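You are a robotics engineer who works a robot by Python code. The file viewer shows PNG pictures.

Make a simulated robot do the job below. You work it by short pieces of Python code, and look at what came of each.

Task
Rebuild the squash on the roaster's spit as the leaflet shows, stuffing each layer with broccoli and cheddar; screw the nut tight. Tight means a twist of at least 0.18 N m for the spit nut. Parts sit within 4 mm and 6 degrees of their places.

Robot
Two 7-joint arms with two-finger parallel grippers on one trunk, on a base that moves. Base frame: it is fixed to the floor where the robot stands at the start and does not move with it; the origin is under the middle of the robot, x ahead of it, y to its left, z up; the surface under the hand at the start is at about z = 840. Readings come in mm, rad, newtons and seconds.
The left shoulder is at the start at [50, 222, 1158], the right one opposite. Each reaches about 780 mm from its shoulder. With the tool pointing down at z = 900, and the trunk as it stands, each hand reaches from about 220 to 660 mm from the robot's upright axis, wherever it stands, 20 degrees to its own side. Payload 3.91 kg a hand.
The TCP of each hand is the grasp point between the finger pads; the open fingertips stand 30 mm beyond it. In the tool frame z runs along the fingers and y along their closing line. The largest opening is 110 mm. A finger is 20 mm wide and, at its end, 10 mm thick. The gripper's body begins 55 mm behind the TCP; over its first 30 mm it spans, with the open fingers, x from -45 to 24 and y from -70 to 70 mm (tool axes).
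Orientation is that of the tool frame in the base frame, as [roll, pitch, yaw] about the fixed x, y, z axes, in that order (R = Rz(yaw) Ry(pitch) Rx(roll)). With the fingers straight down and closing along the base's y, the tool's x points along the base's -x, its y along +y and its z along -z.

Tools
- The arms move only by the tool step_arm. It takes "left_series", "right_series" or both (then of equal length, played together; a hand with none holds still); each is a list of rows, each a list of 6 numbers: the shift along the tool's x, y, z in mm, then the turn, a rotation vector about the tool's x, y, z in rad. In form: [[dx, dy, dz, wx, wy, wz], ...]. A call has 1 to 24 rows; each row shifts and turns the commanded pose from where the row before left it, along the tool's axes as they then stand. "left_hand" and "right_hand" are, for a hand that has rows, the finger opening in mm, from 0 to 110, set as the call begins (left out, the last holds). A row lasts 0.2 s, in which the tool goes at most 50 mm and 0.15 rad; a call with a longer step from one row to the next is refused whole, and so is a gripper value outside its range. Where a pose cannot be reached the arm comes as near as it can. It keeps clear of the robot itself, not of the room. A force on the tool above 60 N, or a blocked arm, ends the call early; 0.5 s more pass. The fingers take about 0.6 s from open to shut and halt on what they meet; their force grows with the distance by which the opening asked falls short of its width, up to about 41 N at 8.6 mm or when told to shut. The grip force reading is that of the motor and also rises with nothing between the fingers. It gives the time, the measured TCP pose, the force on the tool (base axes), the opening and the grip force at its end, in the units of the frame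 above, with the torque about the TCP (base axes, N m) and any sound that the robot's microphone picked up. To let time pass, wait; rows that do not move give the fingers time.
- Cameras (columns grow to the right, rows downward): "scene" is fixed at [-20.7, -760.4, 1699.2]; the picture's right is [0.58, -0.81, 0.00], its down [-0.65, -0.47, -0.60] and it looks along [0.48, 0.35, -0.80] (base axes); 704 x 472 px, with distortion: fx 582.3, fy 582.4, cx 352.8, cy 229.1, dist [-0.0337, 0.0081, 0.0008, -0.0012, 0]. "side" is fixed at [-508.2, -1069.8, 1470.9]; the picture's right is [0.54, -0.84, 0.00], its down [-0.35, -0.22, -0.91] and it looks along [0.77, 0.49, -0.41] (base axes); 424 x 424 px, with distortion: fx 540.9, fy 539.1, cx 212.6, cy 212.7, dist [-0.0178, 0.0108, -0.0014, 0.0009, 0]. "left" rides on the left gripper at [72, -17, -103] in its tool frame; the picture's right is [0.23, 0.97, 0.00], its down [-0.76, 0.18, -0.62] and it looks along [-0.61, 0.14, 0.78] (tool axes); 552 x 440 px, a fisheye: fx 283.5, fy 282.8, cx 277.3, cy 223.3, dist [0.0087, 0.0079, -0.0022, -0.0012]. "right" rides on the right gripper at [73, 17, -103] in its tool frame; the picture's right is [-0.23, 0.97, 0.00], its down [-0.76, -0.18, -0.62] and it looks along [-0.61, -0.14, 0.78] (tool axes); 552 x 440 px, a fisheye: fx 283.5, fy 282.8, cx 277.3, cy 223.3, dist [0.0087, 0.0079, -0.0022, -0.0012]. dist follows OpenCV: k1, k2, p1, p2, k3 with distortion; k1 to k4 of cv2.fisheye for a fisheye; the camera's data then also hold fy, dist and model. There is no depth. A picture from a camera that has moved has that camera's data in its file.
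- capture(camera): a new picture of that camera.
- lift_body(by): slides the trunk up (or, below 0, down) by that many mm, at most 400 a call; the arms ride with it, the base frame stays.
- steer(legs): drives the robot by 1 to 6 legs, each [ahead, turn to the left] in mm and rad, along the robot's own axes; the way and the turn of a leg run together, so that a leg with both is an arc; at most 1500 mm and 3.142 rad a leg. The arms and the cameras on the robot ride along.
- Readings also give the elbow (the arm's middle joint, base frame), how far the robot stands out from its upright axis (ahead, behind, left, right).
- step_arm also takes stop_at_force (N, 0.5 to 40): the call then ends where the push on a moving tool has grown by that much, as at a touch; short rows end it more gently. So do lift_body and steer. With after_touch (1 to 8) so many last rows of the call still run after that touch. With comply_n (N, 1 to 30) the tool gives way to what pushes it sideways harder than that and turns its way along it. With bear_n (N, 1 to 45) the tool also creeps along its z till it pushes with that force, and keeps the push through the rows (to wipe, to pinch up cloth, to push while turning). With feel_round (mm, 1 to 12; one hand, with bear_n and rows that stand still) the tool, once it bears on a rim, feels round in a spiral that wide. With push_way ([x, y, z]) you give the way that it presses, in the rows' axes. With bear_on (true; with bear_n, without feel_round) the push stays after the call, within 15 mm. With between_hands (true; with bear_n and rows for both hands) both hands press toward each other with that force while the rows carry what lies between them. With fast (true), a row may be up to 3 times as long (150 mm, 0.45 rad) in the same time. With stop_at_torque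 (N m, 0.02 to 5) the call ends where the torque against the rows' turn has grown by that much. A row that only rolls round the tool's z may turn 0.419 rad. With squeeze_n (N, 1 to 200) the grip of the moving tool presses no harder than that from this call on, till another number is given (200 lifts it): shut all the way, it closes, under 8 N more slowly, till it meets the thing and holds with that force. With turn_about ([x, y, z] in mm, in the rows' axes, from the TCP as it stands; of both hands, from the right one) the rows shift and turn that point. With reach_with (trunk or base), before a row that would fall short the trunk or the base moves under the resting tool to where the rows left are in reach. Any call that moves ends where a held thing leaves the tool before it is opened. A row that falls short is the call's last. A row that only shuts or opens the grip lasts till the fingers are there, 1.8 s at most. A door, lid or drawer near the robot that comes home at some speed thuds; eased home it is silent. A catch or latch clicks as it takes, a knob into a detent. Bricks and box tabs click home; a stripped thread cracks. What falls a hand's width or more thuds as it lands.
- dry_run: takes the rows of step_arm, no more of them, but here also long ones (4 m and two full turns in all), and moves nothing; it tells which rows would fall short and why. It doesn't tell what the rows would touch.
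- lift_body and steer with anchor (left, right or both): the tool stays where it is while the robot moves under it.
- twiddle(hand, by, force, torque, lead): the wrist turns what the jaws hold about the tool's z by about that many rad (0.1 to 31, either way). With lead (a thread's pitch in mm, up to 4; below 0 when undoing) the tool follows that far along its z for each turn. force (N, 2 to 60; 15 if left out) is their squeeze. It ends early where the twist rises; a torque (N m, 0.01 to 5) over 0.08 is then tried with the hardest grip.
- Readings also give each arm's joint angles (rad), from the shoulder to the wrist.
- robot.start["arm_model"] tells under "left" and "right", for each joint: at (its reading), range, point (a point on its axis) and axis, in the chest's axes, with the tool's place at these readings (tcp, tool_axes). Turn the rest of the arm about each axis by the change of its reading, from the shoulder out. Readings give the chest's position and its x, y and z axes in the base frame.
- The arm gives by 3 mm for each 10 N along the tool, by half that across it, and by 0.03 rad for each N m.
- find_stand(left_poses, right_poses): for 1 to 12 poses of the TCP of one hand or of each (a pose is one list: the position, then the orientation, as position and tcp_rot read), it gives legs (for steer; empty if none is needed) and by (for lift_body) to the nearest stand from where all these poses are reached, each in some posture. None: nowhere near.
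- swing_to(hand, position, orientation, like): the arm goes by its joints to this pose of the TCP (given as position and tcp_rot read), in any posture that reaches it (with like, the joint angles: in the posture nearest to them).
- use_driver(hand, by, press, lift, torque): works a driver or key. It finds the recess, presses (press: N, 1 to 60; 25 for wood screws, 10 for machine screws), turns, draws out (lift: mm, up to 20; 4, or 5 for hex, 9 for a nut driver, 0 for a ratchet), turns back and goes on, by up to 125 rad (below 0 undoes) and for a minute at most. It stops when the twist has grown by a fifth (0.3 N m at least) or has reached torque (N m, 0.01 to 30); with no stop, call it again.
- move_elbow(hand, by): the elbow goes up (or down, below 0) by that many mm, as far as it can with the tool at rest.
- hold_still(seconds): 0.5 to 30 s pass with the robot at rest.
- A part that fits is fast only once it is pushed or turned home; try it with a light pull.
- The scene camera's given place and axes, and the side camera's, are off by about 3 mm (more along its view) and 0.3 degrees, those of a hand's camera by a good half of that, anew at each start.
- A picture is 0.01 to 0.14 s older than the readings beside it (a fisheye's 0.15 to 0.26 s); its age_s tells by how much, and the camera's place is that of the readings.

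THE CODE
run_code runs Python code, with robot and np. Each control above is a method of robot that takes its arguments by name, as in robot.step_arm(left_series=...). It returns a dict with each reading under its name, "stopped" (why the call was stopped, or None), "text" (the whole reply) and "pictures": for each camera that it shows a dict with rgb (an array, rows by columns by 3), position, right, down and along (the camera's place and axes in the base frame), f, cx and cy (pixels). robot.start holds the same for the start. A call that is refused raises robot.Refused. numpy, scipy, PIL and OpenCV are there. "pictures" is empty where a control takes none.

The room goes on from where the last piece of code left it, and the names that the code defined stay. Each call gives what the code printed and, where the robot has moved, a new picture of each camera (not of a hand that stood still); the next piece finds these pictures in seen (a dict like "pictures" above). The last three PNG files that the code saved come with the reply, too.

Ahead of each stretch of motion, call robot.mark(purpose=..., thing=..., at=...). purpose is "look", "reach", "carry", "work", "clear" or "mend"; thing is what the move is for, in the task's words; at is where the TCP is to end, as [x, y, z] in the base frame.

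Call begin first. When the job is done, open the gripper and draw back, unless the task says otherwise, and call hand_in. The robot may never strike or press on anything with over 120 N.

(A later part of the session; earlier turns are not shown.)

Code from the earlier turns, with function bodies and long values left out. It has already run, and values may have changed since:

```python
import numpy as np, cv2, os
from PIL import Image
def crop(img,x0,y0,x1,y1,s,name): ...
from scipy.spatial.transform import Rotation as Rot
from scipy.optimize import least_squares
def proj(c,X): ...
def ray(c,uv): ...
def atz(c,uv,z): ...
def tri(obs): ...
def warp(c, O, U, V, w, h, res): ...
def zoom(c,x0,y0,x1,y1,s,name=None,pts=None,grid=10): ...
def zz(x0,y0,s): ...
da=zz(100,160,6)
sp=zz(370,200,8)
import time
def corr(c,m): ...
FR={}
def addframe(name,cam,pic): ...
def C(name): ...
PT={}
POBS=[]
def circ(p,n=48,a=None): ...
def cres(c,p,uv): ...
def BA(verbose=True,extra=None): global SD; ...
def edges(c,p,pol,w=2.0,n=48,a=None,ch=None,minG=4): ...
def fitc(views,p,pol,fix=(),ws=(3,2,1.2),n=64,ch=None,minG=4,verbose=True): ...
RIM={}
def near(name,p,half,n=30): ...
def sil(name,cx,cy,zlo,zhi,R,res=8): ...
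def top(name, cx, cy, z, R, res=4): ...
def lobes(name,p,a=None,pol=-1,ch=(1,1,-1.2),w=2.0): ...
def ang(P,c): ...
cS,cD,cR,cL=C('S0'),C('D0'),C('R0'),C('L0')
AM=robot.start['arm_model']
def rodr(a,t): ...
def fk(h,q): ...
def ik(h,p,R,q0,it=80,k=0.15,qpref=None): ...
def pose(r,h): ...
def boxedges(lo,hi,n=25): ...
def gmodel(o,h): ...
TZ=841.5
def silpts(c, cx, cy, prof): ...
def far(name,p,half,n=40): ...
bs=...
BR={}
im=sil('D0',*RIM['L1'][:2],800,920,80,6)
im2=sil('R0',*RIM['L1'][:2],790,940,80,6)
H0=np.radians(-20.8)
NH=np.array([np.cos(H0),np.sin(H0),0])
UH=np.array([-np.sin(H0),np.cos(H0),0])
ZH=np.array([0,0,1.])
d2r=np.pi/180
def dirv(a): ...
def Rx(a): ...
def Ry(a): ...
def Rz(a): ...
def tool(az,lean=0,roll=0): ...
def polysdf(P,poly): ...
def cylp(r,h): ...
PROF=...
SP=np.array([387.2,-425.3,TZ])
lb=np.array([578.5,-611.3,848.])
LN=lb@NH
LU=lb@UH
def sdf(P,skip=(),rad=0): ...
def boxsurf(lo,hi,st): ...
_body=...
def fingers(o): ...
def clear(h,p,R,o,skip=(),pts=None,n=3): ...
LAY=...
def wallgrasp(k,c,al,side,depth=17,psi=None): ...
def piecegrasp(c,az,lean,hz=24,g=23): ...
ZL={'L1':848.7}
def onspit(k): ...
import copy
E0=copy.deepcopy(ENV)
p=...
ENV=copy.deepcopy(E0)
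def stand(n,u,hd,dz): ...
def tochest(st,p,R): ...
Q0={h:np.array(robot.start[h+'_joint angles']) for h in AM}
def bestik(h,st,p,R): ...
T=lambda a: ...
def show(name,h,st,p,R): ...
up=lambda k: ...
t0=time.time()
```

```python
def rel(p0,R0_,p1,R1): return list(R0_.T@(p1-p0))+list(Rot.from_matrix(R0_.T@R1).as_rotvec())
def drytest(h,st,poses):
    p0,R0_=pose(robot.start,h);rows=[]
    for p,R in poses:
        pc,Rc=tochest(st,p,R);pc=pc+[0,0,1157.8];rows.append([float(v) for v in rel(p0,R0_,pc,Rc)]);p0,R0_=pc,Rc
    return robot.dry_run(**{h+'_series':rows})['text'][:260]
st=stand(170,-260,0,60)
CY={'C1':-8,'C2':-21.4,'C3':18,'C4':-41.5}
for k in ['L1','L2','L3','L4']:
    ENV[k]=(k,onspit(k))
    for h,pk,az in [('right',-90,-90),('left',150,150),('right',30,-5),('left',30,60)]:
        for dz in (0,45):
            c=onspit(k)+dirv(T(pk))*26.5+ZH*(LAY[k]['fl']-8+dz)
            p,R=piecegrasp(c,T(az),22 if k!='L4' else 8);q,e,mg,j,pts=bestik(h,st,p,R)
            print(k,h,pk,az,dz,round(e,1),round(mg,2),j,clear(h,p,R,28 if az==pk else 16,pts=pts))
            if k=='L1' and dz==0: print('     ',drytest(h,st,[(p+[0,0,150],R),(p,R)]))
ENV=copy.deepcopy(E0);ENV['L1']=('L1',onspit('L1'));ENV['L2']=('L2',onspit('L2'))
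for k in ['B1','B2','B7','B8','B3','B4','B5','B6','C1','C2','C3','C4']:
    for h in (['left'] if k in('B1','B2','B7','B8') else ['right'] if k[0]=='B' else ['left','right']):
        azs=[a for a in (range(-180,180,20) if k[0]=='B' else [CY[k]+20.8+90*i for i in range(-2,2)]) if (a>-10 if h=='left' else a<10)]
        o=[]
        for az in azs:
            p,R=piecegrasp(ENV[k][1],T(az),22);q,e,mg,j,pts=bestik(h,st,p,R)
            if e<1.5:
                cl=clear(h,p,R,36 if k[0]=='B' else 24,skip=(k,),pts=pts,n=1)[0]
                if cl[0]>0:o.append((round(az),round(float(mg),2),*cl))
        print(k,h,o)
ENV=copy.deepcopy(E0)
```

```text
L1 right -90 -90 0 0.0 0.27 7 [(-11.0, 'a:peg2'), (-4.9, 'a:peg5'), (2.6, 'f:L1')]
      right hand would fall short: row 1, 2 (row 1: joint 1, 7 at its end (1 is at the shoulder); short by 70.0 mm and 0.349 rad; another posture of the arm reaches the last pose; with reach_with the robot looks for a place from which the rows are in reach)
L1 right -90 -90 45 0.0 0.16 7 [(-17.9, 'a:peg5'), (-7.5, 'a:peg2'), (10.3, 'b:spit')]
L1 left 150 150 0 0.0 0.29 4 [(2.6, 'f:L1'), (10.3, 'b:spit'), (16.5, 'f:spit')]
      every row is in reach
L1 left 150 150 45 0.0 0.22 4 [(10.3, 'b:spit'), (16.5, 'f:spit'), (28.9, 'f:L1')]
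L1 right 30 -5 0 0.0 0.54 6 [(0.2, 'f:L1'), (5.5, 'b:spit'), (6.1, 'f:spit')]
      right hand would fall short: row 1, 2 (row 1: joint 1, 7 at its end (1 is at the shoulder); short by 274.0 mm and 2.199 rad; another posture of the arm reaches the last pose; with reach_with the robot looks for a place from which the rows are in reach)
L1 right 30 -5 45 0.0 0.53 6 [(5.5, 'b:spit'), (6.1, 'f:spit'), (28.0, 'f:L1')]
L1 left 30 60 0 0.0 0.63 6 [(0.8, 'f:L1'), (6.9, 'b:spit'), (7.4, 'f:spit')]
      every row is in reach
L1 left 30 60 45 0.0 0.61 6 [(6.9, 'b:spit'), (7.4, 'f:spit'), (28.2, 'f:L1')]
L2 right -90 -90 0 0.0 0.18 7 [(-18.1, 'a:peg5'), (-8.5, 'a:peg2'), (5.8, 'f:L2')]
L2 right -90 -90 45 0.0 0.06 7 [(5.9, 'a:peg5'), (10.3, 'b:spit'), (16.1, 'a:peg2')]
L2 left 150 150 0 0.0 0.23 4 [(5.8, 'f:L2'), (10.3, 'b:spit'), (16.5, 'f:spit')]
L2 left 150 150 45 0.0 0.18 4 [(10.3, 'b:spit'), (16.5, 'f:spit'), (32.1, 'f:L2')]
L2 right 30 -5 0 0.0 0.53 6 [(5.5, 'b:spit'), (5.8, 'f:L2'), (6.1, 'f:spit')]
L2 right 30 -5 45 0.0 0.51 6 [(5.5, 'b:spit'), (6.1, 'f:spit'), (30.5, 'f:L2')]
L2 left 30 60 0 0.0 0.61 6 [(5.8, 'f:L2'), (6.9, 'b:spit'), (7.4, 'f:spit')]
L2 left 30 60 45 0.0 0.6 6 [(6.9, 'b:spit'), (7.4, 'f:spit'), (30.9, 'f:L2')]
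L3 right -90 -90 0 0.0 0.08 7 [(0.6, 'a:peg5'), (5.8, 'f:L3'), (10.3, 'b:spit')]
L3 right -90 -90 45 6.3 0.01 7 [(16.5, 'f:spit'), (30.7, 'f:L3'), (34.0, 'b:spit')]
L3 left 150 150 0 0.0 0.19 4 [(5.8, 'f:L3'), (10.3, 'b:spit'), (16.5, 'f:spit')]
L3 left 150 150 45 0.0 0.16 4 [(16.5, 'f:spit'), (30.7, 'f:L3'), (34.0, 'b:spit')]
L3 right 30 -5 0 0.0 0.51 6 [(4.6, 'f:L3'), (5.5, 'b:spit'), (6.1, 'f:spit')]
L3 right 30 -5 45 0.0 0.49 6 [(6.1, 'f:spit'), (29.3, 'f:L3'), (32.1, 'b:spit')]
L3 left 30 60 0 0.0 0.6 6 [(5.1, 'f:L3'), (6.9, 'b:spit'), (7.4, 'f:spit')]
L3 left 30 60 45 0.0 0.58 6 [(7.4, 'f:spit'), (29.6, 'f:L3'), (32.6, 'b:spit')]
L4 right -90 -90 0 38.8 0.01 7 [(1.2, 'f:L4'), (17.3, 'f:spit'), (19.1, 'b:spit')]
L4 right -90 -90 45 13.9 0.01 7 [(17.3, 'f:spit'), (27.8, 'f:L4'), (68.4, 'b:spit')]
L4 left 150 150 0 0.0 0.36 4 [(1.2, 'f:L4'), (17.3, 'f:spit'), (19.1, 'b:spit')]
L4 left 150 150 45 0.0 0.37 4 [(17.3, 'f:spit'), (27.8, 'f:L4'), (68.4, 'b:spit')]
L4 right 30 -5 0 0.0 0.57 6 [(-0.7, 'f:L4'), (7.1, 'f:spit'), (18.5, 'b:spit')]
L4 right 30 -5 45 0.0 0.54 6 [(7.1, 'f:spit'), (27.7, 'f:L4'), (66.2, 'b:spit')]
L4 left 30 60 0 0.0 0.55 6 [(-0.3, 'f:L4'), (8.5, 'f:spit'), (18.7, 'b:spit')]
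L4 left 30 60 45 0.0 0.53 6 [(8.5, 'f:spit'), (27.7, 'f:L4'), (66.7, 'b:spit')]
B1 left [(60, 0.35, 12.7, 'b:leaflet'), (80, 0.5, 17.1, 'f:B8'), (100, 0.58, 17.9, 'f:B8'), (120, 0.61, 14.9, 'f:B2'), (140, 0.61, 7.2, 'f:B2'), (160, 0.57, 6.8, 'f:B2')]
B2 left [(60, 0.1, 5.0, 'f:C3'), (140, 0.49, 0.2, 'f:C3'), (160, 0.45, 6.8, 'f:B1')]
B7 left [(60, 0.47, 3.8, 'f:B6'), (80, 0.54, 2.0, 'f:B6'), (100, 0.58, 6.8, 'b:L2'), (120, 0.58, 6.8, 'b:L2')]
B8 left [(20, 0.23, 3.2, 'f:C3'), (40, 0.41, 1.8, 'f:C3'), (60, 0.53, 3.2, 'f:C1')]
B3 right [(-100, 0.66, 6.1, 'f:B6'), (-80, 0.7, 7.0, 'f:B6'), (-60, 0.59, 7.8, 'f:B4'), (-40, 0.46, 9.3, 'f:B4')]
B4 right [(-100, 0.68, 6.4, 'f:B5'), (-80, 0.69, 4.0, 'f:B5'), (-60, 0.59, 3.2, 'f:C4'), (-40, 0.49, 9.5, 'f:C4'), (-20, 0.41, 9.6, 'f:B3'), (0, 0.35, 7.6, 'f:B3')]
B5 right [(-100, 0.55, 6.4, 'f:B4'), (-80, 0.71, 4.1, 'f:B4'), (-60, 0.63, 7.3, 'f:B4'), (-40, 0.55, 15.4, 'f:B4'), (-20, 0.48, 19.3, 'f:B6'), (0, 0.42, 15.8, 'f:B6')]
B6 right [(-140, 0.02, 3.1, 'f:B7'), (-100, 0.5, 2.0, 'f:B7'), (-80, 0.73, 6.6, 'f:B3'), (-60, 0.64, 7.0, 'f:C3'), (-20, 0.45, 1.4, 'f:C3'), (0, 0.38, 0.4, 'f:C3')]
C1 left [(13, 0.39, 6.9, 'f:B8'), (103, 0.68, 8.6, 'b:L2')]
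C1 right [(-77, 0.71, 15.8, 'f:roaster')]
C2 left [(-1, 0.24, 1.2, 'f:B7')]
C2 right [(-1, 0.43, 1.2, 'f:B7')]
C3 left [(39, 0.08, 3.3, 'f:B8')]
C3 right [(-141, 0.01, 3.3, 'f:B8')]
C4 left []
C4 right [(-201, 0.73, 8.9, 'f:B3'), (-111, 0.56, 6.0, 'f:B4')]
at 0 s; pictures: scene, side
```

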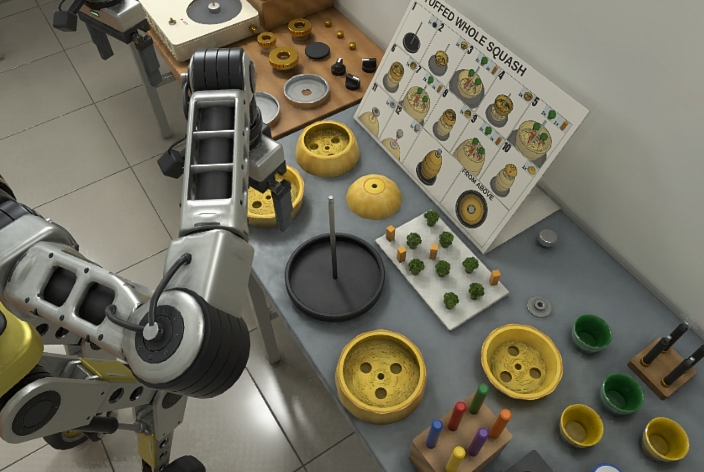

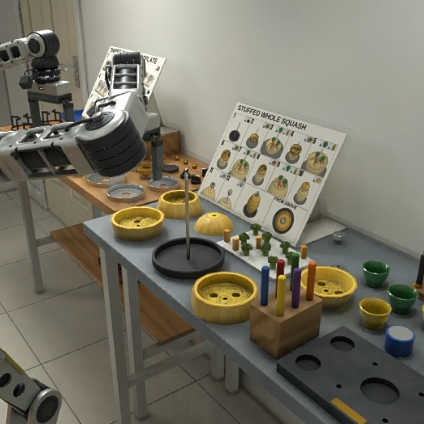

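```python
def bestik(h,st,p,R):
    pc,Rc=tochest(st,p,R);best=None;rg=AM[h]['_rg']
    base=np.array([0.6,1.3,0.2,1.6,-1.2,1.3,0]) if h=='right' else np.array([0.6,1.3,-0.2,1.6,1.8,-1.3,0])
    pp,RR,_,ax=fk(h,base);v=Rot.from_matrix(Rc@RR.T).as_rotvec();base[6]=np.clip(v@ax[6],-2.8,2.8)
    q,e,er,pts=ik(h,pc,Rc,base,it=70)
    mg=np.minimum(q-rg[:,0],rg[:,1]-q)
    return q,e+er*300,mg.min(),mg.argmin()+1,pts@st[1].T+st[0]
def rep(name,h,st,p,R,o,skip=()):
    q,e,mg,j,pts=bestik(h,st,p,R)
    print('%-22s e%.0f m%.2f/j%d j7=%.1f elb%s'%(name,e,mg,j,q[6],pts[3].round()),clear(h,p,R,o,skip,pts,2))
for st_ in [(170,-260,0,60),(175,-275,0,60)]:
    st=stand(*st_);print(st_);ENV=copy.deepcopy(E0)
    for k,h,rot,opts in [('L1','right',-13.1,[(-85,1),(-100,1),(-115,1)]),('L2','left',-17.7,[(80,1),(110,1)]),('L3','right',-64.8,[(-70,1),(-100,1)]),('L4','left',31.2,[(110,1),(140,1),(110,-1),(140,-1)])]:
        for al,side in opts:
            ENV[k]=E0[k]
            rep(f'{k} {al} {side} pick',h,st,*wallgrasp(k,E0[k][1],T(al-rot),side),26,(k,))
            ENV[k]=(k,onspit(k))
            rep('     up',h,st,*wallgrasp(k,up(k),T(al),side),8,(k,))
            rep('     down',h,st,*wallgrasp(k,onspit(k),T(al),side),18,(k,))
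        for hh,pk,az in [('right',-70,-70),('left',50,50),('left',170,150)] if k!='L4' else [('right',-70,-70),('left',50,50),('right',170,-10)]:
            c=onspit(k)+dirv(T(pk))*26.5+ZH*(LAY[k]['fl']-8)
            rep(f'   piece {pk}',hh,st,*piecegrasp(c,T(az),22 if k!='L4' else 0),28 if pk!=170 else 16)
    rep('cap pick','left',st,E0['cap'][1]+ZH*31,tool(T(180)),110,('cap',));rep('cap pick','left',st,E0['cap'][1]+ZH*31,tool(T(120)),110,('cap',))
    rep('cap up','left',st,up(0)+ZH*31,tool(T(150)),110,('cap',))
    rep('washer','right',st,E0['washer'][1]+ZH*31,tool(T(0)),50,('washer',))
    rep('nut','right',st,E0['nut'][1]+ZH*42,tool(T(0)),50,('nut',))
    break
ENV=copy.deepcopy(E0)
```

```text
(170, -260, 0, 60)
L1 -85 1 pick          e0 m0.52/j6 j7=-0.3 elb[ 144. -792. 1130.] [(0.3, 'f:cup1'), (4.5, 'b:knives')]
     up                e0 m0.42/j4 j7=1.3 elb[ 185. -785. 1245.] [(55.5, 'f:spit'), (254.6, 'f:table')]
     down              e0 m0.50/j4 j7=1.1 elb[ 152. -765. 1079.] [(10.7, 'f:roaster'), (20.9, 'a:peg2')]
L1 -100 1 pick         e0 m0.62/j6 j7=0.0 elb[ 102. -803. 1122.] [(-1.7, 'f:cup1'), (17.6, 'f:table')]
     up                e0 m0.29/j4 j7=1.7 elb[ 179. -788. 1245.] [(55.5, 'f:spit'), (254.6, 'f:table')]
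     down              e0 m0.37/j4 j7=1.5 elb[ 135. -765. 1066.] [(10.7, 'f:roaster'), (16.4, 'a:peg2')]
L1 -115 1 pick         e0 m0.71/j6 j7=0.3 elb[  64. -806. 1112.] [(0.1, 'f:cup1'), (17.6, 'f:table')]
     up                e0 m0.06/j2 j7=1.9 elb[ 132. -740. 1404.] [(55.5, 'f:spit'), (254.6, 'f:table')]
     down              e0 m0.27/j4 j7=1.8 elb[ 129. -758. 1052.] [(10.7, 'f:roaster'), (14.6, 'a:peg2')]
   piece -70           e0 m0.57/j7 j7=2.4 elb[ 185. -739. 1069.] [(0.4, 'a:peg5'), (2.6, 'f:L1')]
   piece 50            e0 m0.63/j6 j7=-1.1 elb[ 461.  -86. 1091.] [(2.6, 'f:L1'), (10.3, 'b:spit')]
   piece 170           e0 m0.31/j4 j7=1.1 elb[ 431.  -89. 1041.] [(2.1, 'f:L1'), (8.7, 'b:spit')]
L2 80 1 pick           e0 m0.44/j6 j7=0.8 elb[ 406.   77. 1134.] [(16.4, 'f:table'), (47.0, 'b:L2')]
     up                e0 m0.26/j6 j7=1.0 elb[ 484. -110. 1278.] [(55.9, 'f:spit'), (250.9, 'f:table')]
     down              e0 m0.44/j6 j7=1.0 elb[ 484. -114. 1158.] [(12.6, 'b:spit'), (20.0, 'f:L1')]
L2 110 1 pick          e0 m0.54/j4 j7=1.2 elb[ 352.  120. 1122.] [(16.4, 'f:table'), (47.0, 'b:L2')]
     up                e0 m0.42/j6 j7=1.7 elb[ 484.  -57. 1247.] [(55.9, 'f:spit'), (250.9, 'f:table')]
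     down              e0 m0.56/j6 j7=1.5 elb[ 469.  -53. 1124.] [(12.6, 'b:spit'), (20.0, 'f:L1')]
   piece -70           e0 m0.51/j7 j7=2.5 elb[ 197. -749. 1099.] [(5.8, 'f:L2'), (10.3, 'b:spit')]
   piece 50            e0 m0.61/j6 j7=-1.0 elb[ 472.  -85. 1118.] [(5.8, 'f:L2'), (10.3, 'b:spit')]
   piece 170           e0 m0.24/j4 j7=1.3 elb[ 467. -105. 1101.] [(5.8, 'f:L2'), (8.7, 'b:spit')]
L3 -70 1 pick          e0 m0.42/j4 j7=-0.8 elb[   6. -790. 1077.] [(5.7, 'b:block'), (13.9, 'a:peg2')]
     up                e55 m0.01/j2 j7=1.4 elb[ 186. -745. 1357.] [(55.7, 'f:spit'), (250.6, 'f:table')]
     down              e0 m0.23/j4 j7=1.5 elb[ 248. -737. 1209.] [(6.1, 'b:spit'), (18.4, 'f:L2')]
L3 -100 1 pick         e0 m0.25/j4 j7=-0.2 elb[ -37. -781. 1076.] [(-3.5, 'b:peg1'), (4.2, 'b:block')]
     up                e142 m0.01/j2 j7=2.0 elb[ 195. -748. 1341.] [(55.7, 'f:spit'), (250.6, 'f:table')]
     down              e246 m0.01/j2 j7=2.3 elb[ 204. -753. 1317.] [(6.1, 'b:spit'), (18.4, 'f:L2')]
   piece -70           e0 m0.46/j7 j7=2.5 elb[ 208. -757. 1136.] [(5.8, 'f:L3'), (10.3, 'b:spit')]
   piece 50            e0 m0.59/j6 j7=-1.0 elb[ 480.  -85. 1146.] [(5.8, 'f:L3'), (10.3, 'b:spit')]
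   piece 170           e0 m0.20/j4 j7=1.4 elb[ 485. -118. 1163.] [(5.8, 'f:L3'), (8.7, 'b:spit')]
L4 110 1 pick          e0 m0.24/j6 j7=0.3 elb[ 481. -114. 1144.] [(11.7, 'f:table'), (25.0, 'b:L4')]
     up                e0 m0.17/j6 j7=1.8 elb[ 476. -157. 1298.] [(49.3, 'f:spit'), (248.6, 'f:table')]
     down              e0 m0.29/j6 j7=1.7 elb[ 486. -162. 1229.] [(6.8, 'b:spit'), (13.1, 'f:spit')]
L4 140 1 pick          e0 m0.20/j6 j7=0.7 elb[ 481. -102. 1144.] [(11.7, 'f:table'), (25.0, 'b:L4')]
     up                e0 m0.37/j6 j7=2.3 elb[ 486. -110. 1270.] [(49.3, 'f:spit'), (248.6, 'f:table')]
     down              e0 m0.48/j6 j7=2.3 elb[ 490. -111. 1201.] [(6.8, 'b:spit'), (13.1, 'f:spit')]
L4 110 -1 pick         e0 m0.22/j2 j7=2.5 elb[ 267. -192.  940.] [(11.7, 'f:table'), (25.0, 'b:L4')]
     up                e0 m0.33/j6 j7=-1.1 elb[ 416. -204. 1394.] [(49.3, 'f:spit'), (248.6, 'f:table')]
     down              e0 m0.38/j6 j7=-0.9 elb[ 446. -236. 1315.] [(6.8, 'b:spit'), (13.1, 'f:spit')]
L4 140 -1 pick         e0 m0.42/j6 j7=-1.9 elb[ 442.   18. 1120.] [(11.7, 'f:table'), (25.0, 'b:L4')]
     up                e0 m0.22/j6 j7=-0.7 elb[ 417. -230. 1375.] [(49.3, 'f:spit'), (248.6, 'f:table')]
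     down              e0 m0.30/j6 j7=-0.6 elb[ 444. -253. 1295.] [(6.8, 'b:spit'), (13.1, 'f:spit')]
   piece -70           e165 m0.01/j2 j7=2.8 elb[ 204. -753. 1319.] [(1.5, 'f:L4'), (15.3, 'b:spit')]
   piece 50            e0 m0.53/j6 j7=-0.7 elb[ 489. -136. 1238.] [(1.5, 'f:L4'), (15.3, 'b:spit')]
   piece 170           e212 m0.01/j2 j7=1.9 elb[ 204. -752. 1320.] [(4.5, 'f:L4'), (14.6, 'f:spit')]
cap pick               e0 m0.55/j6 j7=0.9 elb[ 468. -111. 1104.] [(1.0, 'f:table'), (32.6, 'f:C1')]
cap pick               e0 m0.56/j6 j7=-0.2 elb[ 468. -111. 1104.] [(1.0, 'f:table'), (20.5, 'f:leaflet')]
cap up                 e0 m0.48/j6 j7=1.1 elb[ 476. -151. 1303.] [(53.0, 'f:spit'), (234.5, 'f:table')]
washer                 e0 m0.59/j4 j7=0.3 elb[ 265. -698. 1134.] [(1.0, 'f:table'), (13.7, 'f:cup0')]
nut                    e102 m0.31/j4 j7=0.3 elb[ 305. -624. 1137.] [(-20.7, 'b:leaflet'), (-18.9, 'b:table')]
at 0 s; pictures: none, as the robot has not moved
```

```python
import itertools
qL=Q0['left'];pL,RL,ptsL,_=fk('left',qL)
for s in itertools.product([1,-1],repeat=4):
    q=qL*np.array([1,1,s[0],1,s[1],s[2],s[3]]);p,R,pts,_=fk('right',q)
    if np.linalg.norm(p-pL*[1,-1,1])<5: print(s,p,R[:,0],pts[3])
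def swivel(h,pts):
    s,e,w=pts[1],pts[3],pts[5];a=(w-s)/np.linalg.norm(w-s);v=(e-s)-((e-s)@a)*a
    upv=ZH-(ZH@a)*a;upv/=np.linalg.norm(upv);out=np.cross(upv,a)*(1 if h=='left' else -1)
    return np.degrees(np.arctan2(v@upv,v@out))
for h in AM: print(h,swivel(h,fk(h,Q0[h])[2]))
def ik_sw(h,p,R,q0,sw,it=60):
    rg=AM[h]['_rg'];q=np.array(q0,float)
    def err(q):
        pp,RR,pts,axs=fk(h,q);return pp,RR,pts,axs,swivel(h,pts)*d2r
    for i in range(it):
        pp,RR,pts,axs,s=err(q)
        e=np.r_[(p-pp)/300,Rot.from_matrix(R@RR.T).as_rotvec(),0.3*(sw*d2r-s)]
        js=np.zeros(7)
        for j in range(4):
            qq=q.copy();qq[j]+=1e-4;js[j]=(err(qq)[4]-s)/1e-4
        J=np.r_[np.cross(axs,pp-pts).T/300,axs.T,0.3*js[None]]
        dq=np.linalg.solve(J.T@J+1e-4*np.eye(7),J.T@e);dq*=min(1,.4/np.abs(dq).max());q=q+dq
        if np.abs(dq).max()<1e-3:break
    pp,RR,pts,axs=fk(h,q)
    return q,np.linalg.norm(p-pp)+300*np.linalg.norm(Rot.from_matrix(R@RR.T).as_rotvec()),pts
SEED={'left':np.array([1.6,.4,-1.33,1.6,1.6,-1.5,0]),'right':np.array([1.6,.4,1.33,1.6,-1.6,-1.5,0])}
def bestik(h,st,p,R,sw=0,flip=False):
    pc,Rc=tochest(st,p,R);rg=AM[h]['_rg'];base=SEED[h].copy()
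    if flip: base[4]-=np.pi*np.sign(base[4]);base[5]*=-1
    pp,RR,_,ax=fk(h,base);base[6]=np.arctan2(np.cross(RR[:,0],Rc[:,0])@ax[6],RR[:,0]@Rc[:,0])
    q,e,pts=ik_sw(h,pc,Rc,base,sw);q[6]=(q[6]+np.pi)%(2*np.pi)-np.pi
    mg=np.minimum(q-rg[:,0],rg[:,1]-q)
    return q,e,mg.min(),mg.argmin()+1,pts@st[1].T+st[0]
st=stand(170,-260,0,60)
for fl in (False,True):
    print(bestik('right',st,*wallgrasp('L1',E0['L1'][1]+ZH*60,T(-72),1),flip=fl)[:4])
print(fk('right',SEED['right'])[:2])
```

```text
(1, 1, 1, 1) [403.64  -0.19 -43.65] [-1.  0. -0.] [ 337.83 -268.8    62.96]
(1, 1, 1, -1) [403.61  -0.36 -43.65] [ 0.94 -0.33  0.  ] [ 337.83 -268.8    62.96]
left -3.8922894429782837
right -0.6688571490147135
(array([ 1.33,  0.91, -1.47,  1.05,  1.88, -1.51,  2.92]), np.float64(3.577914696461327e-05), np.float64(0.07820362022774763), np.int64(7))
(array([ 1.33,  0.91, -1.47,  1.05,  5.02,  1.51, -0.22]), np.float64(3.5933946509965867e-05), np.float64(-2.1608046988710305), np.int64(5))
(array([ 193.3 , -669.75, -103.07]), array([[ 0.4 ,  0.91, -0.12],
       [ 0.87, -0.42, -0.27],
       [-0.29,  0.  , -0.96]]))
at 0 s; pictures: none, as the robot has not moved
```

```python
SEED={'left':np.array([1.6,.4,-1.33,1.6,1.6,-1.5,0]),'right':np.array([1.6,.4,-1.33,1.6,-1.54,1.5,0])}
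def rep(name,h,st,p,R,o,skip=(),sw=0):
    q,e,mg,j,pts=bestik(h,st,p,R,sw)
    print('%-22s e%.0f m%.2f/j%d q=%s elbz %d'%(name,e,mg,j,q.round(1),pts[3][2]),clear(h,p,R,o,skip,pts,2))
for st_ in [(170,-260,0,60)]:
    st=stand(*st_);print(st_);ENV=copy.deepcopy(E0)
    for k,h,rot,opts in [('L1','right',-13.1,[(-70,1),(-85,1),(-130,1)]),('L2','left',-17.7,[(110,1)]),('L3','right',-64.8,[(-40,1),(-55,1),(-70,1)]),('L4','left',31.2,[(140,1),(140,-1)])]:
        for al,side in opts:
            ENV[k]=E0[k]
            rep(f'{k} {al} {side} pick',h,st,*wallgrasp(k,E0[k][1],T(al-rot),side),22,(k,))
            ENV[k]=(k,onspit(k))
            rep('     up',h,st,*wallgrasp(k,up(k),T(al),side),8,(k,))
            rep('     down',h,st,*wallgrasp(k,onspit(k),T(al),side),18,(k,))
        for hh,pk,az in [('right',-70,-70),('left',50,50),('left',170,150)] if k!='L4' else [('right',-70,-70),('left',50,50),('right',170,-10)]:
            c=onspit(k)+dirv(T(pk))*26.5+ZH*(LAY[k]['fl']-8)
            rep(f'   piece {pk}',hh,st,*piecegrasp(c,T(az),22 if k!='L4' else 0),28 if pk!=170 else 16)
    rep('cap up','left',st,up(0)+ZH*31,tool(T(150)),110,('cap',))
    rep('washer up','right',st,up(0)+ZH*31,tool(T(0)),50,('washer',))
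    for az in (0,-30,-60,-90,-120,180): rep('nut %d'%az,'right',stand(255,-260,0,0),E0['nut'][1]+ZH*42,tool(T(az)),50,('nut',))
    rep('nut up','right',stand(255,-260,0,0),up(0)+ZH*31,tool(T(0)),50,('washer',))
ENV=copy.deepcopy(E0)
```

```text
(170, -260, 0, 60)
L1 -70 1 pick          e0 m0.46/j6 q=[ 1.2  0.7 -1.5  0.7 -1.3  1.5 -0.6] elbz 1142 [(9.2, 'b:knives'), (17.8, 'f:cup1')]
     up                e0 m0.57/j4 q=[ 1.8  0.7 -1.5  1.9 -1.1  1.4  0.9] elbz 1262 [(55.5, 'f:spit'), (254.6, 'f:table')]
     down              e0 m0.64/j4 q=[ 1.3  0.7 -1.7  1.9 -1.6  1.   0.8] elbz 1145 [(10.7, 'f:roaster'), (24.0, 'b:spit')]
L1 -85 1 pick          e0 m0.58/j6 q=[ 1.2  0.8 -1.4  0.9 -1.3  1.4 -0.3] elbz 1142 [(1.8, 'f:cup1'), (4.5, 'b:knives')]
     up                e0 m0.42/j4 q=[ 1.8  0.7 -1.5  2.1 -1.2  1.3  1.3] elbz 1263 [(55.5, 'f:spit'), (254.6, 'f:table')]
     down              e0 m0.50/j4 q=[ 1.3  0.7 -1.7  2.  -1.8  1.   1.2] elbz 1144 [(10.7, 'f:roaster'), (24.0, 'b:spit')]
L1 -130 1 pick         e0 m0.95/j6 q=[ 0.9  1.2 -1.2  1.5 -1.5  1.1  0.7] elbz 1142 [(16.0, 'b:block'), (17.3, 'f:cup1')]
     up                e0 m0.12/j4 q=[ 1.7  0.7 -1.4  2.4 -1.6  1.4  2.5] elbz 1264 [(55.5, 'f:spit'), (254.6, 'f:table')]
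     down              e0 m0.21/j4 q=[ 1.3  0.6 -1.9  2.3 -2.4  1.1  2.6] elbz 1142 [(10.7, 'f:roaster'), (24.0, 'b:spit')]
   piece -70           e0 m0.52/j7 q=[ 1.3  0.6 -1.7  1.9 -1.6  1.   2.5] elbz 1146 [(2.6, 'f:L1'), (10.3, 'b:spit')]
   piece 50            e0 m0.79/j4 q=[ 1.3  0.5 -1.7  1.7  1.7 -1.2 -1.1] elbz 1146 [(2.6, 'f:L1'), (10.3, 'b:spit')]
   piece 170           e0 m0.31/j4 q=[ 1.3  0.4 -1.9  2.2  0.7 -1.3  1.5] elbz 1144 [(2.1, 'f:L1'), (8.7, 'b:spit')]
L2 110 1 pick          e0 m0.54/j4 q=[ 0.6  1.3 -1.   2.   1.6 -1.4  1.2] elbz 1136 [(16.6, 'f:table'), (47.0, 'b:L2')]
     up                e0 m0.46/j6 q=[ 1.7  0.6 -1.5  1.9  2.2 -1.5  1.6] elbz 1258 [(55.9, 'f:spit'), (250.9, 'f:table')]
     down              e0 m0.64/j4 q=[ 1.4  0.6 -1.7  1.9  1.8 -1.3  1.5] elbz 1162 [(12.6, 'b:spit'), (20.0, 'f:L1')]
   piece -70           e0 m0.49/j7 q=[ 1.4  0.6 -1.7  1.9 -1.6  1.1  2.5] elbz 1165 [(5.8, 'f:L2'), (10.3, 'b:spit')]
   piece 50            e0 m0.74/j4 q=[ 1.4  0.5 -1.7  1.8  1.7 -1.2 -1.1] elbz 1166 [(5.8, 'f:L2'), (10.3, 'b:spit')]
   piece 170           e0 m0.24/j4 q=[ 1.4  0.4 -1.8  2.3  0.9 -1.4  1.5] elbz 1164 [(5.8, 'f:L2'), (8.7, 'b:spit')]
L3 -40 1 pick          e0 m0.56/j4 q=[ 1.   1.1 -1.5  2.  -1.6  1.  -1.2] elbz 1136 [(16.1, 'f:table'), (21.8, 'b:block')]
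     up                e0 m0.32/j4 q=[ 1.7  0.6 -1.4  2.2 -1.7  1.4  0.7] elbz 1259 [(55.7, 'f:spit'), (250.6, 'f:table')]
     down              e0 m0.31/j4 q=[ 1.4  0.6 -1.7  2.2 -2.2  1.3  0.8] elbz 1182 [(6.1, 'b:spit'), (18.4, 'f:L2')]
L3 -55 1 pick          e0 m0.49/j4 q=[ 0.9  1.1 -1.4  2.  -1.7  1.  -1. ] elbz 1136 [(10.5, 'b:block'), (16.1, 'f:table')]
     up                e0 m0.27/j4 q=[ 1.7  0.6 -1.4  2.2 -1.8  1.6  1. ] elbz 1259 [(55.7, 'f:spit'), (250.6, 'f:table')]
     down              e0 m0.26/j4 q=[ 1.4  0.6 -1.7  2.3 -2.2  1.4  1.1] elbz 1181 [(6.1, 'b:spit'), (18.4, 'f:L2')]
L3 -70 1 pick          e0 m0.42/j4 q=[ 0.8  1.2 -1.3  2.1 -1.9  0.9 -0.7] elbz 1135 [(5.7, 'b:block'), (15.8, 'b:peg1')]
     up                e0 m0.24/j4 q=[ 1.7  0.5 -1.4  2.3 -1.8  1.7  1.4] elbz 1259 [(55.7, 'f:spit'), (250.6, 'f:table')]
     down              e0 m0.23/j4 q=[ 1.4  0.5 -1.7  2.3 -2.2  1.6  1.4] elbz 1181 [(6.1, 'b:spit'), (18.4, 'f:L2')]
   piece -70           e0 m0.46/j7 q=[ 1.5  0.6 -1.6  2.  -1.5  1.2  2.5] elbz 1186 [(5.8, 'f:L3'), (10.3, 'b:spit')]
   piece 50            e0 m0.70/j4 q=[ 1.5  0.5 -1.6  1.8  1.8 -1.3 -1. ] elbz 1186 [(5.8, 'f:L3'), (10.3, 'b:spit')]
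   piece 170           e0 m0.20/j4 q=[ 1.5  0.4 -1.7  2.3  1.  -1.4  1.4] elbz 1185 [(5.8, 'f:L3'), (8.7, 'b:spit')]
L4 140 1 pick          e0 m0.15/j6 q=[ 1.3  0.5 -1.5  0.7  1.4 -1.9  0.7] elbz 1132 [(12.5, 'f:table'), (25.0, 'b:L4')]
     up                e0 m0.32/j6 q=[ 1.7  0.4 -1.5  1.7  2.3 -1.7  2.3] elbz 1252 [(49.3, 'f:spit'), (248.6, 'f:table')]
     down              e0 m0.46/j6 q=[ 1.5  0.4 -1.6  1.8  2.1 -1.5  2.3] elbz 1197 [(6.8, 'b:spit'), (13.1, 'f:spit')]
L4 140 -1 pick         e0 m0.44/j6 q=[ 1.1  0.9 -1.6  1.8  0.7 -1.6 -1.9] elbz 1131 [(12.5, 'f:table'), (25.0, 'b:L4')]
     up                e0 m-0.22/j6 q=[ 1.7  0.  -1.4  1.8  1.8 -2.2 -0.5] elbz 1252 [(49.3, 'f:spit'), (248.6, 'f:table')]
     down              e0 m-0.06/j6 q=[ 1.5  0.  -1.6  1.8  1.6 -2.1 -0.5] elbz 1197 [(6.8, 'b:spit'), (13.1, 'f:spit')]
   piece -70           e0 m0.20/j7 q=[ 1.6  0.4 -1.6  2.  -1.6  1.6  2.8] elbz 1215 [(1.5, 'f:L4'), (15.3, 'b:spit')]
   piece 50            e0 m0.44/j6 q=[ 1.6  0.4 -1.6  1.9  1.6 -1.6 -0.7] elbz 1215 [(1.5, 'f:L4'), (15.3, 'b:spit')]
   piece 170           e0 m0.44/j6 q=[ 1.6  0.3 -1.6  2.  -1.6  1.6  1.9] elbz 1215 [(4.5, 'f:L4'), (14.6, 'f:spit')]
cap up                 e0 m0.32/j6 q=[ 1.7  0.3 -1.4  1.9  1.7 -1.7  1.1] elbz 1258 [(53.0, 'f:spit'), (234.5, 'f:table')]
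washer up              e0 m0.32/j6 q=[ 1.7  0.3 -1.4  1.9 -1.4  1.7  1.6] elbz 1258 [(25.2, 'f:spit'), (234.5, 'f:table')]
nut 0                  e0 m0.52/j4 q=[ 1.4  0.1 -1.6  0.6 -1.6  1.4  0.4] elbz 1114 [(-20.7, 'b:leaflet'), (-18.9, 'b:table')]
nut -30                e0 m0.52/j4 q=[ 1.4  0.1 -1.6  0.6 -1.6  1.4  0.9] elbz 1114 [(-25.2, 'b:leaflet'), (-7.7, 'a:leaflet')]
nut -60                e0 m0.52/j4 q=[ 1.4  0.1 -1.6  0.6 -1.6  1.4  1.5] elbz 1114 [(-19.7, 'b:leaflet'), (-7.7, 'a:leaflet')]
nut -90                e0 m0.52/j4 q=[ 1.4  0.1 -1.6  0.6 -1.6  1.4  2. ] elbz 1114 [(-7.7, 'a:leaflet'), (-5.7, 'b:leaflet')]
nut -120               e0 m0.49/j7 q=[ 1.4  0.1 -1.6  0.6 -1.6  1.4  2.5] elbz 1114 [(-19.7, 'b:leaflet'), (-7.6, 'a:leaflet')]
nut 180                e0 m0.28/j7 q=[ 1.4  0.1 -1.6  0.6 -1.6  1.4 -2.7] elbz 1114 [(-20.7, 'b:leaflet'), (-7.6, 'a:leaflet')]
nut up                 e0 m0.23/j6 q=[ 1.8  0.2 -1.3  2.1 -1.2  1.8  1.9] elbz 1230 [(25.2, 'f:spit'), (234.5, 'f:table')]
at 0 s; pictures: none, as the robot has not moved
```

```python
st=stand(170,-260,0,60);tp=st[0]
hd=np.arctan2(tp[1],tp[0]);dist=np.hypot(tp[0],tp[1]);print(tp,hd,dist)
endp=st[1]@np.array([307.3,-350,-55.4])+st[0]
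robot.mark(purpose='reach',thing='bottom squash layer',at=[float(v) for v in endp])
r=robot.lift_body(by=60);print(r['text'])
r=robot.steer(legs=[[0,float(hd)],[float(dist),0],[0,float(H0-hd)]]);print(r['text'])
LAST=r
```

```text
[  66.59 -303.42 1217.8 ] -1.3547505418419863 310.64449134018133
t: 1.3
left_position: [402.7, -0.0, 1173.1]
left_tcp_rot: [3.138, 0.001, -3.141]
left_wrist_force: [-0.1, -0.1, 0.5]
left_wrist_torque: [-0.02, -0.02, 0.01]
left_opening: 110.1
left_gripper_force: 0.1
left_joint angles: [1.765, 0.222, -1.328, 1.573, 1.768, -1.85, 1.403]
left_elbow: [338.2, 270.1, 1280.7]
right_position: [306.7, -349.8, 1161.7]
right_tcp_rot: [3.141, 0.0, 3.141]
right_wrist_force: [-0.3, -0.3, 0.4]
right_wrist_torque: [-0.01, -0.03, -0.01]
right_opening: 109.8
right_gripper_force: 0.1
right_joint angles: [-0.143, 1.773, 0.529, 2.142, -1.189, 1.772, -2.463]
right_elbow: [76.4, -513.1, 1286.3]
trunk travel left (down, up): [-460.0, 22.0]
robot x, y, heading: [-2.1, 0.1, -0.002]
stands out: [449.0, 293.0, 330.0, 580.0]
chest position: [0.0, -0.3, 1218.9]
chest axes: [[1.0, 0.0, -0.0002], [0.0, 1.0, 0.0001], [0.0002, -0.0001, 1.0]]
t: 9.4
left_position: [441.7, -450.9, 1173.7]
left_tcp_rot: [-3.141, 0.0, 2.777]
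left_wrist_force: [0.1, -0.1, -0.7]
left_wrist_torque: [-0.03, 0.04, -0.02]
left_opening: 110.1
left_gripper_force: 0.1
left_joint angles: [1.765, 0.22, -1.328, 1.571, 1.768, -1.852, 1.401]
left_elbow: [479.6, -173.8, 1279.5]
right_position: [226.4, -742.4, 1161.6]
right_tcp_rot: [-3.141, 0.0, 2.774]
right_wrist_force: [-0.2, -0.5, -1.3]
right_wrist_torque: [-0.02, -0.01, 0.0]
right_opening: 109.8
right_gripper_force: 0.1
right_joint angles: [-0.141, 1.775, 0.527, 2.14, -1.187, 1.773, -2.463]
right_elbow: [-45.4, -811.2, 1287.9]
trunk travel left (down, up): [-461.0, 21.0]
robot x, y, heading: [68.2, -303.1, -0.367]
stands out: [449.0, 293.0, 329.0, 580.0]
chest position: [65.3, -305.4, 1220.7]
chest axes: [[0.9334, -0.3588, 0.0001], [0.3588, 0.9334, 0.0003], [-0.0002, -0.0002, 1.0]]
at 9 s; pictures: scene, right, left, side
```

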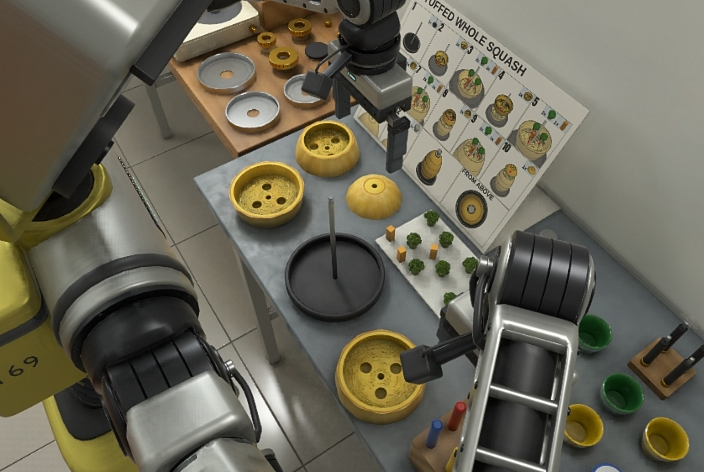

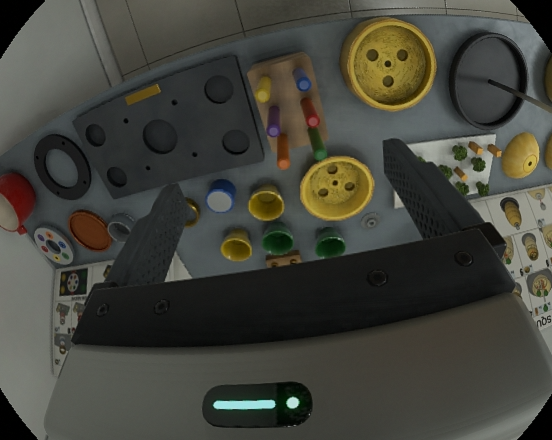

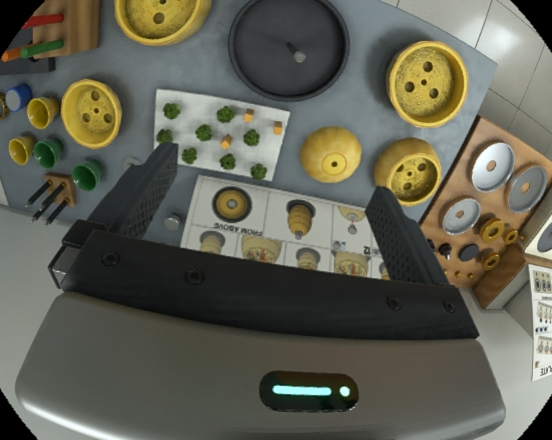

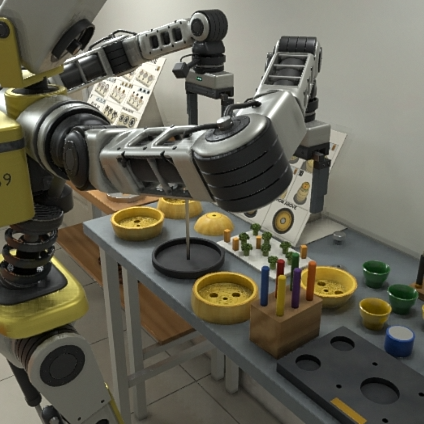

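```python
addframe('R1','right',seen['right']);addframe('L1','left',seen['left']);addframe('S1','scene',seen['scene'])
def holefit(c,P,r,pol=1,ws=(3,1.5,1.0),n=32,ch=None,minG=6,freer=True):
    p=np.array([*P,r],float)
    for w in ws:
        e=edges(c,p,pol,w,n,None,ch,minG)
        if len(e)<n*.6: return None
        if freer and w==ws[-1]:
            s=least_squares(lambda x:cres(c,[x[0],x[1],p[2],x[2]],e),p[[0,1,3]],loss='cauchy',f_scale=.2);p[[0,1,3]]=s.x
        else:
            s=least_squares(lambda x:cres(c,[x[0],x[1],p[2],p[3]],e),p[:2],loss='cauchy',f_scale=.3);p[:2]=s.x
    res=np.abs(cres(c,p,e));return p,float((res<0.35).sum()/n),float(np.median(res))
RAD={}
for k in ['L1','L2','L3','L4']:
    c=RIM[k];z=TZ+LAY[k]['fl']
    for kk in [x for x in PT if x.startswith(k)]: del PT[kk]
    PT[k+'c']=np.array([c[0],c[1],z]);RAD[k+'c']=4.9
    PT[k+'rim']=c[:3].copy();RAD[k+'rim']=c[3]
    for i in range(3): PT[k+'p%d'%i]=PT[k+'c']+dirv(LAY[k]['a0']+120*i)*26.5;RAD[k+'p%d'%i]=8.85
RAD['cap']=4.9
POBS[:]=[o for o in POBS if o[1] in PT and o[1] not in RAD and o[1] not in('plateA','plateB','spit_top','ch1','ch2','ch3','ch4')]
for k in ['plateA','plateB','spit_top','ch1','ch2','ch3','ch4']: PT.pop(k)
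def autoobs(fn,keys=None,verbose=True,ws=(3,1.5,1.0)):
    c=C(fn);got=[]
    for k in keys or RAD:
        if k not in PT: continue
        uv=proj(c,PT[k])[0]
        if (PT[k]-c['position'])@c['along']<20 or not(3<uv[0]<c['rgb'].shape[1]-3 and 3<uv[1]<c['rgb'].shape[0]-3):continue
        f=holefit(c,PT[k],RAD[k],ws=ws,n=64 if 'rim' in k else 32)
        if f is None: continue
        p,fr,md=f
        if fr>.8 and abs(p[3]-RAD[k])<.7:
            POBS[:]=[o for o in POBS if not(o[0]==fn and o[1]==k)]
            u2=proj(c,p[:3])[0];POBS.append((fn,k,u2,.12));got.append((k,(u2-uv).round(1).tolist()))
    if verbose:print(fn,got)
for fn in ['S0','S1','D0','R0','L0','R1','L1']: autoobs(fn,ws=(3,1.5,1) if fn[1]=='1' else (1.5,1))
from collections import Counter
print(Counter(o[1] for o in POBS))
```

```text
S0 [('L1c', [-0.1, -0.2]), ('L1rim', [-0.0, -0.0]), ('L1p0', [0.0, -0.0]), ('L1p1', [-0.1, -0.1]), ('L1p2', [-0.0, -0.1]), ('L2c', [-0.1, 0.2]), ('L2p1', [0.1, 0.0]), ('L3c', [-0.1, -0.1]), ('L3rim', [-0.1, -0.0]), ('L3p0', [-0.1, -0.1]), ('L3p1', [-0.1, -0.1]), ('L3p2', [-0.1, -0.1]), ('L4c', [0.0, -0.1]), ('L4rim', [0.1, -0.0]), ('L4p0', [-0.0, -0.1]), ('L4p1', [0.0, -0.3]), ('cap', [0.1, 0.2])]
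S1 [('L2c', [0.0, 0.1]), ('L2rim', [-0.0, 0.2]), ('L2p0', [-0.1, 0.2]), ('L2p1', [0.1, 0.0]), ('L2p2', [-0.1, -0.0]), ('L3c', [-0.1, -0.1]), ('L3p0', [-0.1, -0.1]), ('L3p1', [-0.1, -0.1]), ('L3p2', [-0.2, -0.1]), ('L4c', [0.0, -0.1]), ('L4rim', [0.1, -0.1]), ('L4p0', [0.0, -0.1]), ('L4p1', [0.0, -0.3]), ('cap', [0.1, 0.2])]
D0 [('L1c', [-0.0, 0.1]), ('L1p0', [-0.1, 0.0]), ('L2c', [0.0, 0.1]), ('L2rim', [-0.1, 0.2]), ('L3c', [0.1, 0.0]), ('L3rim', [0.0, 0.1]), ('L3p0', [0.1, 0.0]), ('L3p2', [-0.0, -0.0]), ('cap', [0.0, 0.1])]
R0 [('L1c', [-0.0, 0.1]), ('L1rim', [-0.0, 0.1]), ('L1p0', [-0.2, 0.2]), ('L1p2', [-0.1, 0.2]), ('L2p2', [0.2, 0.0]), ('L3c', [-0.1, 0.2]), ('L3rim', [-0.0, 0.1]), ('L3p0', [-0.1, 0.1]), ('L3p1', [-0.2, 0.1]), ('L3p2', [-0.1, 0.1]), ('cap', [-0.2, -0.4])]
L0 [('L2c', [-0.2, 0.1]), ('L2rim', [-0.0, 0.1]), ('L2p0', [-0.2, -0.0]), ('L2p1', [-0.2, 0.2]), ('L2p2', [-0.1, 0.2]), ('cap', [-0.0, 0.1])]
R1 [('L1c', [-0.7, -0.9]), ('L1rim', [-0.9, -0.8]), ('L1p0', [-0.8, -0.8]), ('L1p1', [-0.8, -0.5]), ('L1p2', [-0.8, -0.8]), ('L3c', [-0.6, -0.4]), ('L3rim', [-0.7, -0.4]), ('L3p0', [-0.7, -0.3]), ('L3p1', [-0.6, -0.4]), ('L3p2', [-0.6, -0.5]), ('cap', [-1.0, -0.3])]
L1 [('L1c', [-0.9, 0.8]), ('L1rim', [-0.9, 0.8]), ('L1p0', [-1.1, 0.7]), ('L1p1', [-0.9, 0.9]), ('L1p2', [-0.9, 0.7]), ('L2c', [-2.2, 0.6]), ('L2rim', [-2.3, 0.6]), ('L2p0', [-2.2, 0.6]), ('L2p1', [-2.2, 0.7]), ('L2p2', [-2.2, 0.7]), ('L3p2', [-1.3, 1.2]), ('L4c', [-2.1, 0.7]), ('L4rim', [-2.2, 0.7]), ('L4p0', [-2.4, 0.7]), ('L4p1', [-2.2, 0.9]), ('cap', [-2.6, 0.7])]
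Counter({'cap': 7, 'L3p2': 6, 'L1c': 5, 'L1p0': 5, 'L2c': 5, 'L3c': 5, 'L3p0': 5, 'spit_base': 4, 'L1rim': 4, 'L1p2': 4, 'L2p1': 4, 'L3rim': 4, 'L3p1': 4, 'L2rim': 4, 'L2p2': 4, 'L1p1': 3, 'L4c': 3, 'L4rim': 3, 'L4p0': 3, 'L4p1': 3, 'L2p0': 3, 'nut': 2, 'washer': 2})
at 9 s; pictures: none, as the robot has not moved
```

```python
def extra(g):
    out=[]
    for k in ['L1','L2','L3','L4']:
        if k+'c' not in PT: continue
        out.append(((g('p',k+'rim')[:2]-g('p',k+'c')[:2])/.08,[('p',k+'rim'),('p',k+'c')]))
        ps=[g('p',k+'p%d'%i) for i in range(3)];c=g('p',k+'c')
        a0=np.degrees(np.arctan2(*(ps[0]-c)[1::-1]));rr=np.mean([np.linalg.norm(p-c) for p in ps])
        out.append((np.concatenate([(ps[i]-c-dirv(a0+120*i)*rr)/.08 for i in range(3)]),[('p',k+'c')]+[('p',k+'p%d'%i) for i in range(3)]))
    for a,b in [('L2','L3'),('L3','L4')]:
        out.append((np.array([(g('p',a+'rim')[2]-g('p',b+'rim')[2])/.3]),[('p',a+'rim'),('p',b+'rim')]))
    return out
BA(extra=extra)
for k in PT:
    if 'p' not in k[2:3] or k=='cap':print(k,PT[k],SD['p',k])
for k in FR:print(k,FR[k]['dp'][:3],FR[k]['dp'][3:]*1000)
a=np.hstack([zoom(seen['right'],140,170,200,235,10),zoom(seen['right'],365,125,425,190,10)])
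b=np.hstack([zoom(seen['left'],130,125,190,190,10),zoom(seen['left'],350,170,410,235,10)])
Image.fromarray((255*(np.vstack([a,b])/255.)**.6).astype(np.uint8)).save('a.png')
zoom(seen['left'],110,10,380,280,5,'b.png')
```

```text
rms 0.42072250887967577 it 5
scene [ 1.31  1.53 -1.1 ] [-1.25 -4.4   2.14] sd [1.43 1.36 1.47] [1.22 1.39 1.31]
side [ 0.14  0.37 -6.94] [-2.82  0.62  3.41] sd [1.61 1.75 1.83] [1.27 1.38 1.5 ]
left [ 1.07  0.2  -2.43] [ 0.77  1.68 -1.3 ] sd [1.13 1.17 1.69] [1.87 1.36 1.27]
right [-0.96 -0.5   1.52] [-3.47  2.18  1.05] sd [1.03 1.08 1.59] [1.75 1.24 1.22]
cap [ 579.04 -375.75  872.71] [1.84 1.3  1.79]
spit_base [ 387.68 -425.8   846.88] [1.74 1.34 2.13]
nut [ 669.5  -688.82  863.14] [4.15 1.9  3.91]
washer [ 543.9  -735.69  846.49] [3.3  1.74 3.56]
L1c [ 416.95 -754.94  856.86] [1.63 1.34 1.8 ]
L1rim [ 416.95 -754.97  880.98] [1.63 1.34 1.78]
L2c [ 453.24 -219.69  853.85] [1.67 1.23 1.77]
L2rim [ 453.24 -219.68  878.98] [1.66 1.23 1.73]
L3c [ 283.11 -590.95  853.82] [1.42 1.14 1.74]
L3rim [ 283.1  -590.96  878.96] [1.42 1.13 1.72]
L4c [ 620.58 -232.07  854.18] [2.   1.41 1.79]
L4rim [ 620.59 -232.08  879.  ] [1.99 1.41 1.74]
S0 [0. 0. 0.] [0. 0. 0.]
D0 [0. 0. 0.] [0. 0. 0.]
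R0 [-0.05 -0.36  0.24] [0.61 0.44 0.6 ]
L0 [-0.18  0.18  0.07] [-0.46 -0.4  -0.1 ]
R1 [ 0.01  0.32 -0.2 ] [-1.06 -0.2  -0.47]
L1 [ 0.24 -0.17 -0.11] [ 0.56  0.6  -0.04]
S1 [0. 0. 0.] [0. 0. 0.]
at 9 s; pictures: a.png, b.png
```

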